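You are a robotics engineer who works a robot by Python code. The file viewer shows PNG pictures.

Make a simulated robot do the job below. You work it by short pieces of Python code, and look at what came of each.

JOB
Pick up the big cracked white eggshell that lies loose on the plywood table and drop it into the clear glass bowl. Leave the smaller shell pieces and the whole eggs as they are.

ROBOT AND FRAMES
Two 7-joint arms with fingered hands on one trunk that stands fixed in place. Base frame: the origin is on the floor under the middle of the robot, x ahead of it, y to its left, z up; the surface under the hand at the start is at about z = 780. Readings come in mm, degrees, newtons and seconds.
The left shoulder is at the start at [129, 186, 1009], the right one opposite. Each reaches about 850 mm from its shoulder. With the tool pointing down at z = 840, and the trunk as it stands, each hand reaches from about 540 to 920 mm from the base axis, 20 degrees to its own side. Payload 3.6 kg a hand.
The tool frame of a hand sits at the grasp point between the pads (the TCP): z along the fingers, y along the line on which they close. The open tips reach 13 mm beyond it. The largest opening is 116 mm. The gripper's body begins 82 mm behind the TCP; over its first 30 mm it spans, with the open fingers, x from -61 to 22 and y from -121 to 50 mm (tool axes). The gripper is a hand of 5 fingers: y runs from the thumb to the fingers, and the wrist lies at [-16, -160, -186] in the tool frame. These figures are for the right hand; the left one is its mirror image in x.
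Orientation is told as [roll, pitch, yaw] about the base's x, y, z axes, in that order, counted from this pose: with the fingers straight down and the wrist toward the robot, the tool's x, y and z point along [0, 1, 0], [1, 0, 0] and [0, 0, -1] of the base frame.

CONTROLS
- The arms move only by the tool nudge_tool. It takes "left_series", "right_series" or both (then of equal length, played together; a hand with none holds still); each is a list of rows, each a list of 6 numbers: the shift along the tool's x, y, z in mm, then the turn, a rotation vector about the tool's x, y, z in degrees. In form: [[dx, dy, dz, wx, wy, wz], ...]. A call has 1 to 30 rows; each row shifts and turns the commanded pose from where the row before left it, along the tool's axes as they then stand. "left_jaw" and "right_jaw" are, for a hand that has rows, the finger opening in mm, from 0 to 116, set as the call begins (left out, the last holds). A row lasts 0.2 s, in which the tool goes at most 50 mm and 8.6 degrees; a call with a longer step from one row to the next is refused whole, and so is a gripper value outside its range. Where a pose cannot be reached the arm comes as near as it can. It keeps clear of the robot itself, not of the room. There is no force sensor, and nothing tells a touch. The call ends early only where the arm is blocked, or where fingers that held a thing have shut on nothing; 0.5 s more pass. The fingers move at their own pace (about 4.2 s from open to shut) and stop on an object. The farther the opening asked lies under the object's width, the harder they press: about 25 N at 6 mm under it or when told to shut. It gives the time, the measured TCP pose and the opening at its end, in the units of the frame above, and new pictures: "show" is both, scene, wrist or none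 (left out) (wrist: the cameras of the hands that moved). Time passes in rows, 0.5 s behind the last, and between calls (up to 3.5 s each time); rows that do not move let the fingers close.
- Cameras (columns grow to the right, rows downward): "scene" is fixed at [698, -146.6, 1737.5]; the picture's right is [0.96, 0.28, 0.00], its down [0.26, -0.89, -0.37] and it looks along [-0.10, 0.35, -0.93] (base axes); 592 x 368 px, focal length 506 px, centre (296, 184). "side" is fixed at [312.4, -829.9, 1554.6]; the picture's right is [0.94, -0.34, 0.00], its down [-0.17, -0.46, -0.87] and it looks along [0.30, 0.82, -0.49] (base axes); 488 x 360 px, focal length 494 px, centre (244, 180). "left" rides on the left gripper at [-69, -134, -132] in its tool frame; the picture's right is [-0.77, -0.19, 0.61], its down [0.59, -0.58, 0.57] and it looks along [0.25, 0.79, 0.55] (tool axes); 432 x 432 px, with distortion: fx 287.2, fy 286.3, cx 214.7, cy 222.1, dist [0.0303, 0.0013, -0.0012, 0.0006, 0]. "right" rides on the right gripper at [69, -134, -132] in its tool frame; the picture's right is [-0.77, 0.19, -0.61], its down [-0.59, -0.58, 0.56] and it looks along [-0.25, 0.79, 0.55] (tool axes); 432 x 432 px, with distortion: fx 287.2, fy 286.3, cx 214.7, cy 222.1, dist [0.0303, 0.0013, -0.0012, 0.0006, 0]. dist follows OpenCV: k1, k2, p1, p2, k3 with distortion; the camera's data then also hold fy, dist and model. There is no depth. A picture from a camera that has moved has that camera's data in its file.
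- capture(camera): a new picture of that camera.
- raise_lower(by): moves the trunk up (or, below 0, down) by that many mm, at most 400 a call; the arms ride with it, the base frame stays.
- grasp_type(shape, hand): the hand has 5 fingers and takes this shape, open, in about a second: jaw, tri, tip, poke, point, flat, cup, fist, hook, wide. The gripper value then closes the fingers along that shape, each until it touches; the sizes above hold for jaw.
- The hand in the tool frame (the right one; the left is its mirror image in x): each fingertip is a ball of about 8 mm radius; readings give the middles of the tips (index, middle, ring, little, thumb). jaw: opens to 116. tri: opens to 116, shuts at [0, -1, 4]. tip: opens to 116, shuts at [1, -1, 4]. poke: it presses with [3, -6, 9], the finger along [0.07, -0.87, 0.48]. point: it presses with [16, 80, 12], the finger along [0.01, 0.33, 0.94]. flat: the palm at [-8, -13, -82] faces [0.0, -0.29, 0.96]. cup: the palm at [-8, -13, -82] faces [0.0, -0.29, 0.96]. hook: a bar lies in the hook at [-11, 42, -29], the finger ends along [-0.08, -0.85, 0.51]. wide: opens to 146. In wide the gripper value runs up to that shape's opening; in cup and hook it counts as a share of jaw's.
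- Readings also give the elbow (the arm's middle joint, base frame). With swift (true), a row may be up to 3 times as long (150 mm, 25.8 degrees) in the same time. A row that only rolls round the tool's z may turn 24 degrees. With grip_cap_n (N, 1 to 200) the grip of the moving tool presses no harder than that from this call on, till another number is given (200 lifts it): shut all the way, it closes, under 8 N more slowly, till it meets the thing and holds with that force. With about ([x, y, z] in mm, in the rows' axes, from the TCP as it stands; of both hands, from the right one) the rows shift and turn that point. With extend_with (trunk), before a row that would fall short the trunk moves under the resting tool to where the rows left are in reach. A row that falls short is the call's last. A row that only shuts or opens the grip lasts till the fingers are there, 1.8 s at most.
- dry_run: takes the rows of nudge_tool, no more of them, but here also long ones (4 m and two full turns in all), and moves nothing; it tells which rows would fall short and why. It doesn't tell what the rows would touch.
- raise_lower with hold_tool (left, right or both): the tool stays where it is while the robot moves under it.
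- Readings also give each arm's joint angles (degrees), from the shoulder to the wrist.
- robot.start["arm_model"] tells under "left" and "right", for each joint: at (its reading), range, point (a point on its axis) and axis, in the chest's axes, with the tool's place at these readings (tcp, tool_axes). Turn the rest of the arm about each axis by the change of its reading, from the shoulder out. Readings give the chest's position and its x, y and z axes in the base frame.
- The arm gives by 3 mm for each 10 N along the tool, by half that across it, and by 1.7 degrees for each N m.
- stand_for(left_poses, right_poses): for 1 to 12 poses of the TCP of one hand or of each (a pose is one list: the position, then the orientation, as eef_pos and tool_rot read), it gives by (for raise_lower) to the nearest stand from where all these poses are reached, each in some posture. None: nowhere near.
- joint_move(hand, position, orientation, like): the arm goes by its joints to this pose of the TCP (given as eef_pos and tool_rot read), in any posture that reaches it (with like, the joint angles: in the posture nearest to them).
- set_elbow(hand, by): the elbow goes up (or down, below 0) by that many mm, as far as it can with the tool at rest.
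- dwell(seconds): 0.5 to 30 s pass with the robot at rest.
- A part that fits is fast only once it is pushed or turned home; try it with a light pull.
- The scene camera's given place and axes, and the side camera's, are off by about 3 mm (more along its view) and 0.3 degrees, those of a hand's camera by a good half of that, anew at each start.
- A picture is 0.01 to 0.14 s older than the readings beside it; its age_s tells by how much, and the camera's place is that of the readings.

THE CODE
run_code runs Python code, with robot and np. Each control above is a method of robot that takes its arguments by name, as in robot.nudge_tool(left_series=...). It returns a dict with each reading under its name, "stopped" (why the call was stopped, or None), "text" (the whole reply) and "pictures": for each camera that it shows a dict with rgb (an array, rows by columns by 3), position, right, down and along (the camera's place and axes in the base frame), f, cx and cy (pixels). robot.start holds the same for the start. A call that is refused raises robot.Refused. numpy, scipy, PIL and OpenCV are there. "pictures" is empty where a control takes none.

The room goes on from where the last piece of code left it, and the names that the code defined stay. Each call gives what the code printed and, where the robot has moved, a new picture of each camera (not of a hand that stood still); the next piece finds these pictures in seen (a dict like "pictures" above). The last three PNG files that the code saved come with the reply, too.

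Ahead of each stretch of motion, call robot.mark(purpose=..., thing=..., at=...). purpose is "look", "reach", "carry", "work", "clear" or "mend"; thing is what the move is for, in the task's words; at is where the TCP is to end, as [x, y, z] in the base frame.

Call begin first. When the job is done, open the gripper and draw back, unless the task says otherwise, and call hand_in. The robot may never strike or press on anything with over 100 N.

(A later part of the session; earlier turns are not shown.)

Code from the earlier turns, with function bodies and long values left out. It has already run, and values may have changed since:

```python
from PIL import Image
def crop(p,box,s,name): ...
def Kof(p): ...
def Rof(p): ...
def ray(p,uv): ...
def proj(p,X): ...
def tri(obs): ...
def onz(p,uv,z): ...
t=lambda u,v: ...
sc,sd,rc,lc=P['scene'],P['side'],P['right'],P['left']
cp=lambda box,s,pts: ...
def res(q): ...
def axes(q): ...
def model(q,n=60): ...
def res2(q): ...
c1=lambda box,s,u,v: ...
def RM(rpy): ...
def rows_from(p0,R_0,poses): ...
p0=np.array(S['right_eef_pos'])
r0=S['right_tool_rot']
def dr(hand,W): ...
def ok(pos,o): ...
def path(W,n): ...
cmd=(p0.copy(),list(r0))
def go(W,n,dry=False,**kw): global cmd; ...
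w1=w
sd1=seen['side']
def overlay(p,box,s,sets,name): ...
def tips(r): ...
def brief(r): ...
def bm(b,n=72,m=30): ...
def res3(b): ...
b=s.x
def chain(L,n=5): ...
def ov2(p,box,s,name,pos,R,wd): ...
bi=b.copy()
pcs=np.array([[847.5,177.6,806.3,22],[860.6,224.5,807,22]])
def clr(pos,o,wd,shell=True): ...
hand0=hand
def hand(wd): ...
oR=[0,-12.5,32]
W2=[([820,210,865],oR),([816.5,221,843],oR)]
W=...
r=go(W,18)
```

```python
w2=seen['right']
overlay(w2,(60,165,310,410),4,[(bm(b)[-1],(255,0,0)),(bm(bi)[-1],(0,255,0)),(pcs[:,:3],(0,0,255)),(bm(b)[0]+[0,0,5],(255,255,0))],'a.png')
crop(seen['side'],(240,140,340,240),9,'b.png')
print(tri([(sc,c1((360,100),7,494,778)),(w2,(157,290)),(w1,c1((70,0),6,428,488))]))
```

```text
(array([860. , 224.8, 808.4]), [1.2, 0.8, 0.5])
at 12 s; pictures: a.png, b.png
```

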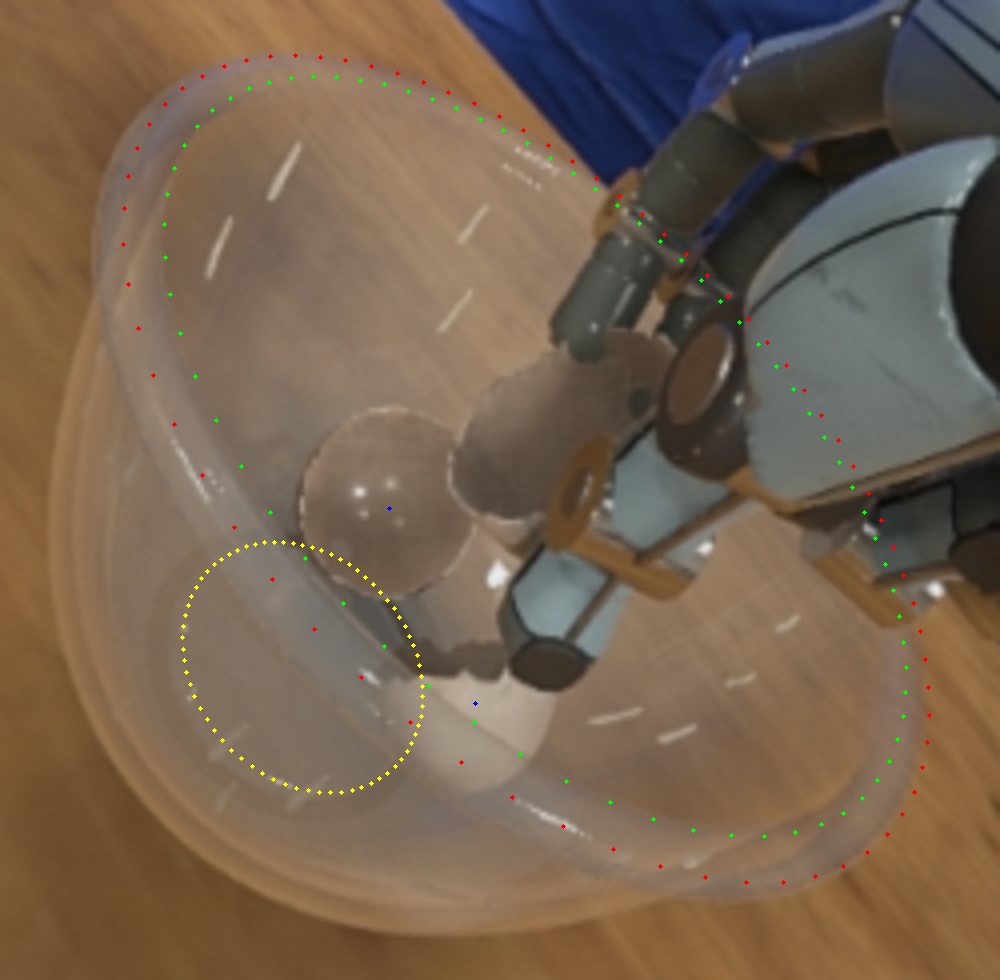

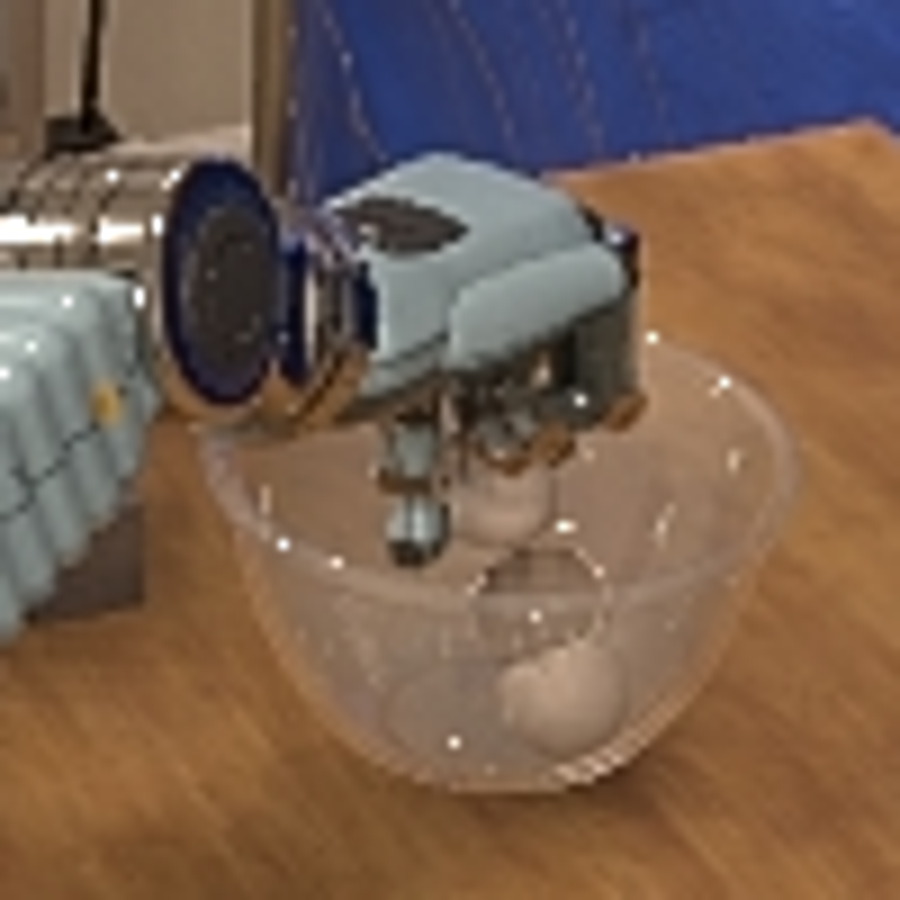

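```python
r=go([([821,209,865],oR),([818,220,843],oR)],6);brief(r)
print(clr(np.array(r['right_eef_pos']),r['right_tool_rot'],56))
```

```text
{'stopped': None, 'time_s': 13.4, 'right_eef_pos': [816.5, 221.4, 841.5], 'right_tool_rot': [-0.2, -12.4, 32.2], 'right_gripper_width': 43.0, 'right_fingertips': [[8.5, 30.1, 5.1], [-8.9, 27.4, 5.1], [-25.8, -26.9, -57.8], [-37.5, -27.0, -66.2], [-0.3, -29.1, 5.7]], 'right_elbow': [411.2, -48.3, 998.1], 'left_eef_pos': [512.9, 260.2, 1134.9], 'chest position': [86.4, 1.2, 998.9]}
{'thumb': 6, 'pcs': 9, 'cracker': 56, 'nozzle': 112, 'disp': 77, 'index': 16, 'middle': 25, 'ring': 26, 'little': 24, 'palm': 43, 'wrist': 56, 'cam': 92, 'shell': 19, 'sh_pcs': 9}
at 13 s; pictures: scene, right, side
```

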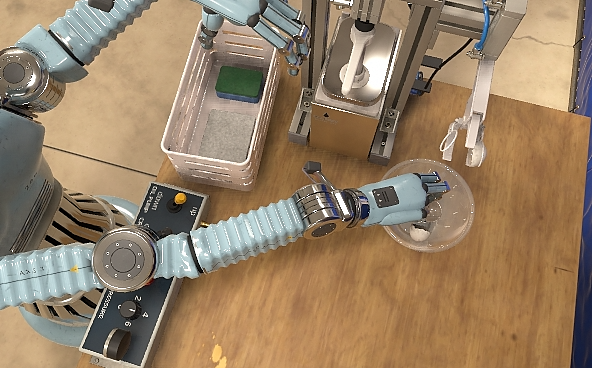

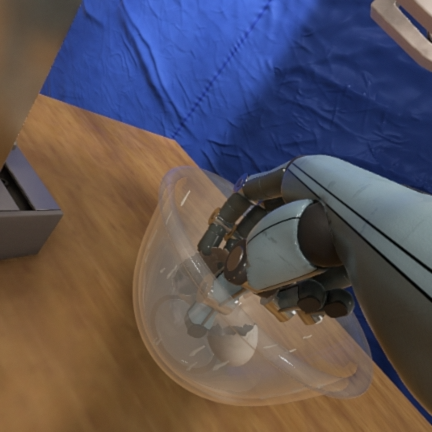

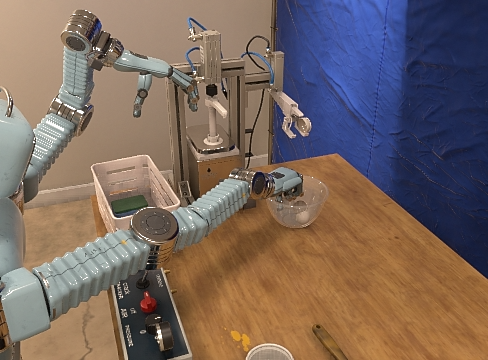

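```python
w3=seen['right']
robot.mark(purpose='clear',thing='big cracked white eggshell',at=[680,10,975])
r=robot.nudge_tool(right_series=[[0]*6],right_jaw=57);brief(r)
w4=robot.capture(camera='right')['pictures']['right']
A=Image.new('RGB',(1440,840));A.paste(crop(w3,(140,230,260,370),6,'t.png'),(0,0));A.paste(crop(w4,(140,230,260,370),6,'t.png'),(720,0));A.save('a.png')
import os;os.remove('t.png')
```

```text
{'stopped': None, 'time_s': 14.5, 'right_eef_pos': [816.1, 220.1, 842.1], 'right_tool_rot': [-0.2, -12.4, 32.2], 'right_gripper_width': 56.9, 'right_fingertips': [[10.1, 36.6, 4.8], [-8.7, 36.7, 5.3], [-25.4, -27.2, -52.8], [-36.9, -28.7, -62.2], [0.6, -37.0, 5.6]], 'right_elbow': [408.8, -46.7, 998.0], 'left_eef_pos': [513.0, 260.0, 1135.1], 'chest position': [86.5, 1.1, 998.9]}
at 15 s; pictures: scene, right, side, a.png
```

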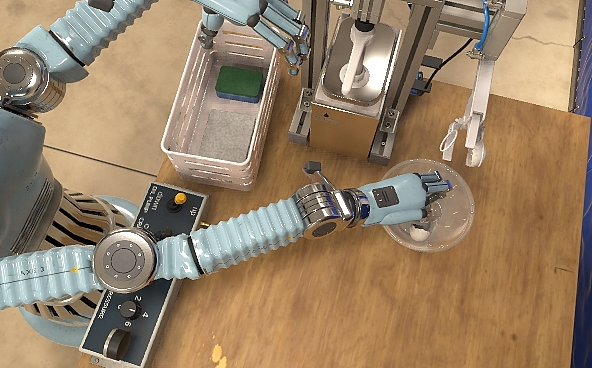

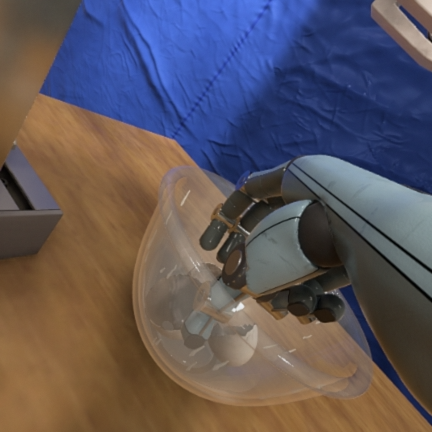

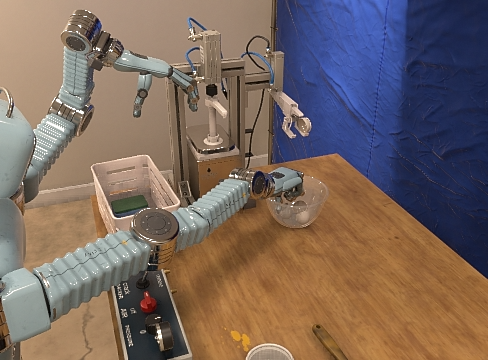

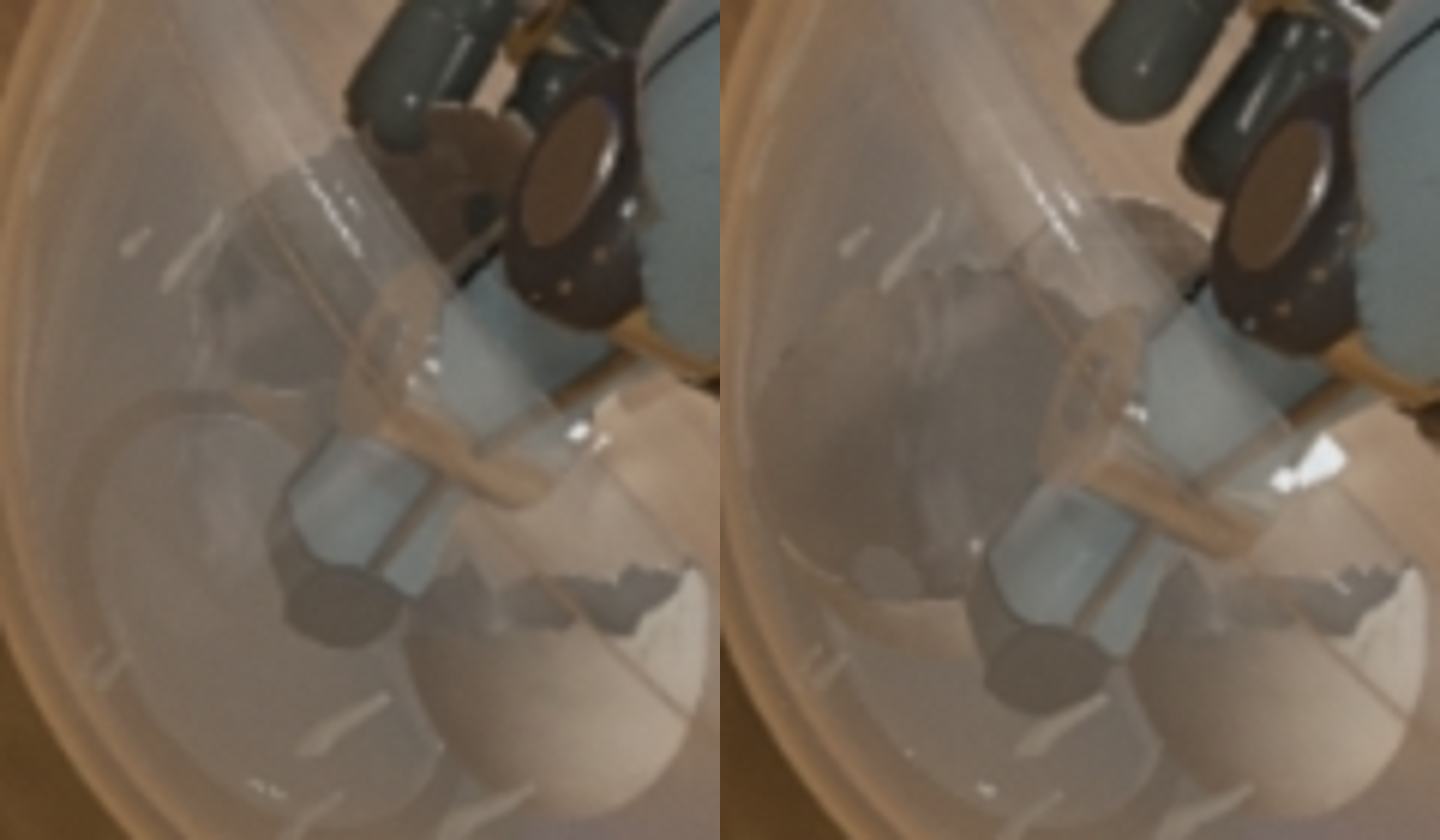

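```python
Wa=[([822,208,866],oR),([825,189,886],[0,-12.5,31]),([824,166,912],[0,-12,30]),([795,125,936],[0,-10,28])]
Wb=[([680,10,975],[0,-4,18])]
mn=min(min(clr(p_,R_,57,False).values()) for p_,R_ in path([cmd]+Wa,30));print(mn)
d=go(Wa+Wb,18,dry=True)['text'];print(d)
if mn>5 and 'every row' in d:
    r=go(Wa,9);brief(r)
    if r['stopped'] is None:
        r=go(Wb,9,right_jaw=116);brief(r)
```

```text
8
every row is in reach
right fingertips at the last pose, as now bent (base frame): [[711.0, 33.0, 973.0], [716.0, 14.0, 972.0], [658.0, -23.0, 1025.0], [659.0, -34.0, 1034.0], [644.0, 0.0, 967.0]]
{'stopped': None, 'time_s': 17.0, 'right_eef_pos': [793.3, 125.2, 935.6], 'right_tool_rot': [0.0, -9.9, 28.0], 'right_gripper_width': 56.9, 'right_fingertips': [[10.1, 36.6, 4.8], [-8.7, 36.7, 5.3], [-25.0, -25.7, -51.3], [-36.5, -29.2, -59.9], [0.6, -37.0, 5.6]], 'right_elbow': [443.0, -188.1, 1027.5], 'left_eef_pos': [512.9, 259.8, 1135.2], 'chest position': [86.3, 0.8, 999.4]}
{'stopped': None, 'time_s': 19.2, 'right_eef_pos': [679.8, 9.7, 974.8], 'right_tool_rot': [-0.2, -3.9, 18.3], 'right_gripper_width': 106.5, 'right_fingertips': [[10.3, 64.9, 4.1], [-8.9, 65.3, 3.8], [-25.0, -25.7, -51.3], [-36.5, -29.2, -59.9], [-0.5, -67.0, 4.2]], 'right_elbow': [413.8, -313.4, 1056.4], 'left_eef_pos': [513.0, 259.8, 1135.0], 'chest position': [86.4, 0.9, 999.2]}
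at 20 s; pictures: scene, right, side
```

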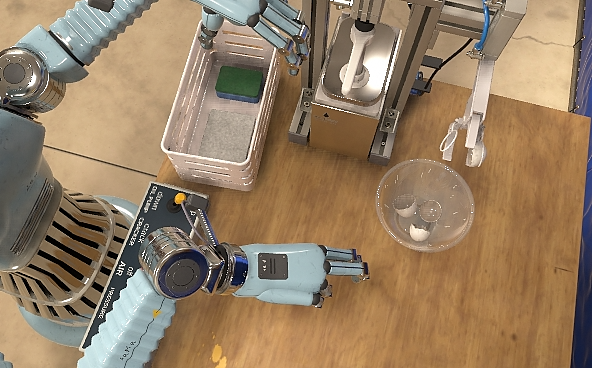

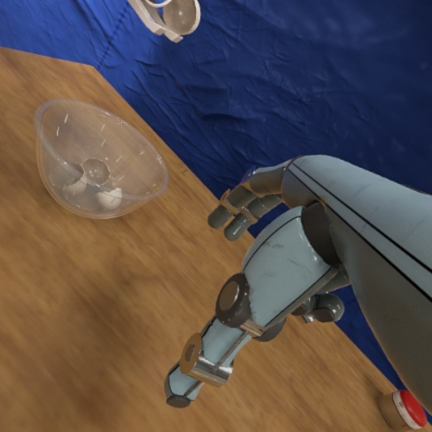

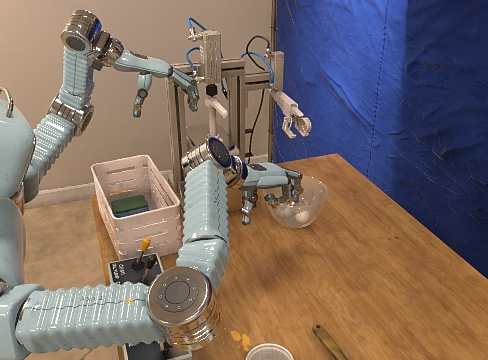

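```python
A=Image.new('RGB',(1500,800))
for i,p in enumerate((sc,seen['scene'])):
    A.paste(Image.fromarray(p['rgb']).crop((360,100,510,260)).resize((750,800),Image.BICUBIC),(750*i,0))
A.save('a.png')
crop(seen['right'],(25,90,185,230),6,'b.png')
```

```text
at 20 s; pictures: a.png, b.png
```

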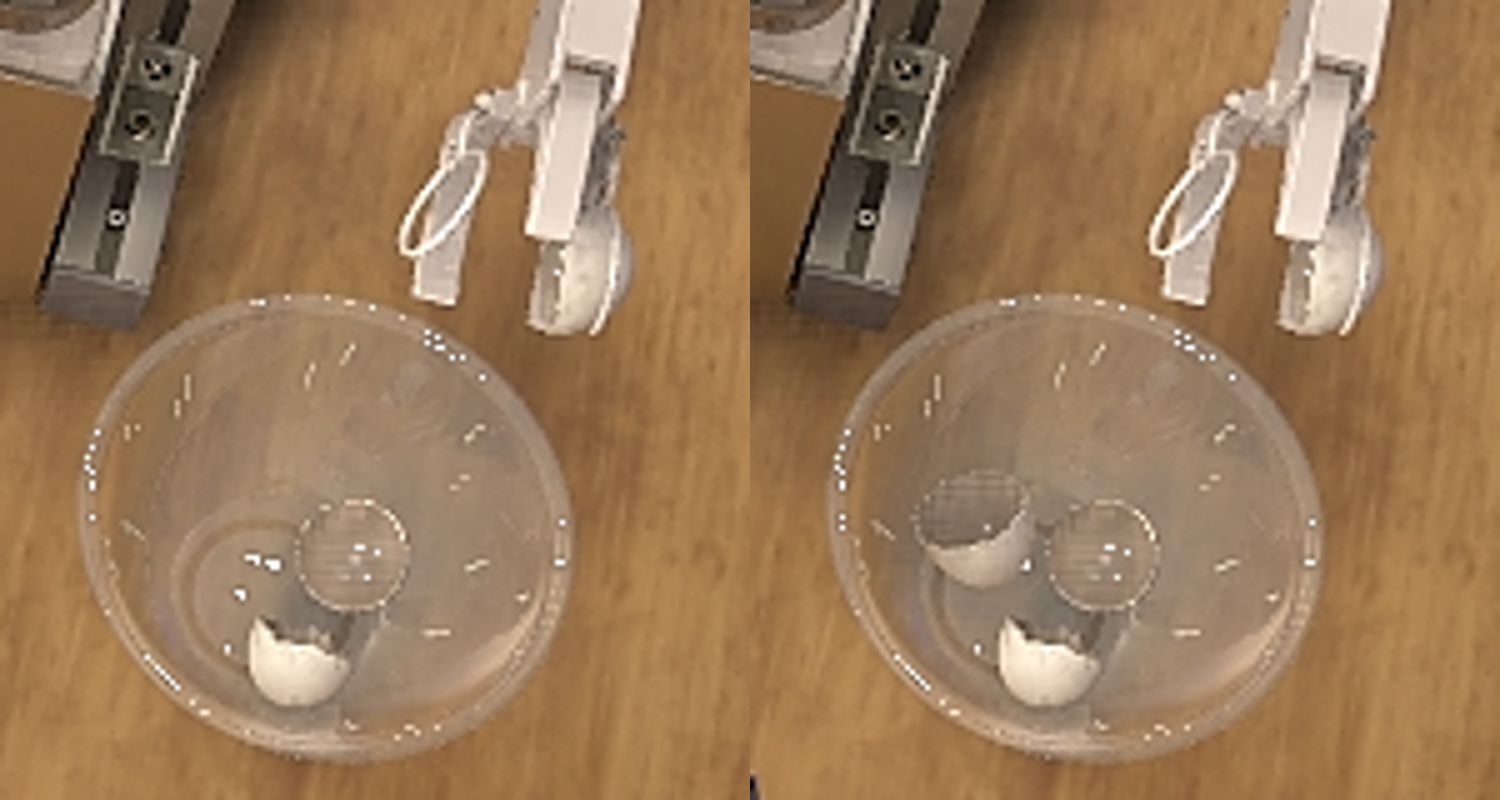

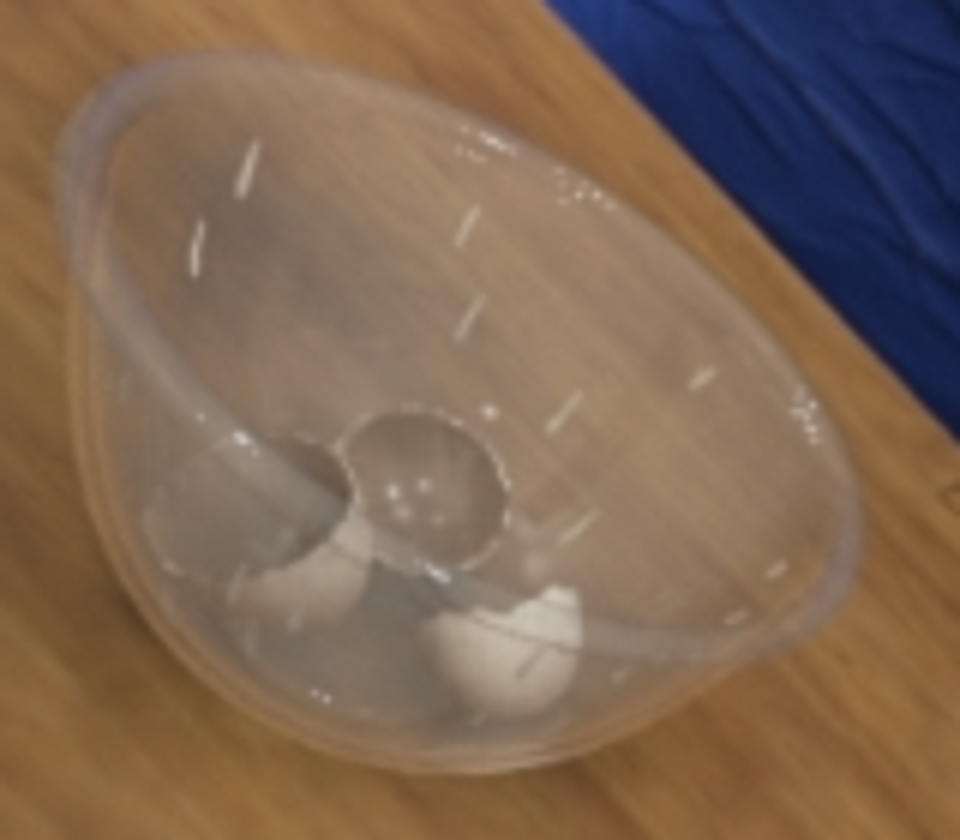

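Request:
hand_in()

```text
Handed in.
```

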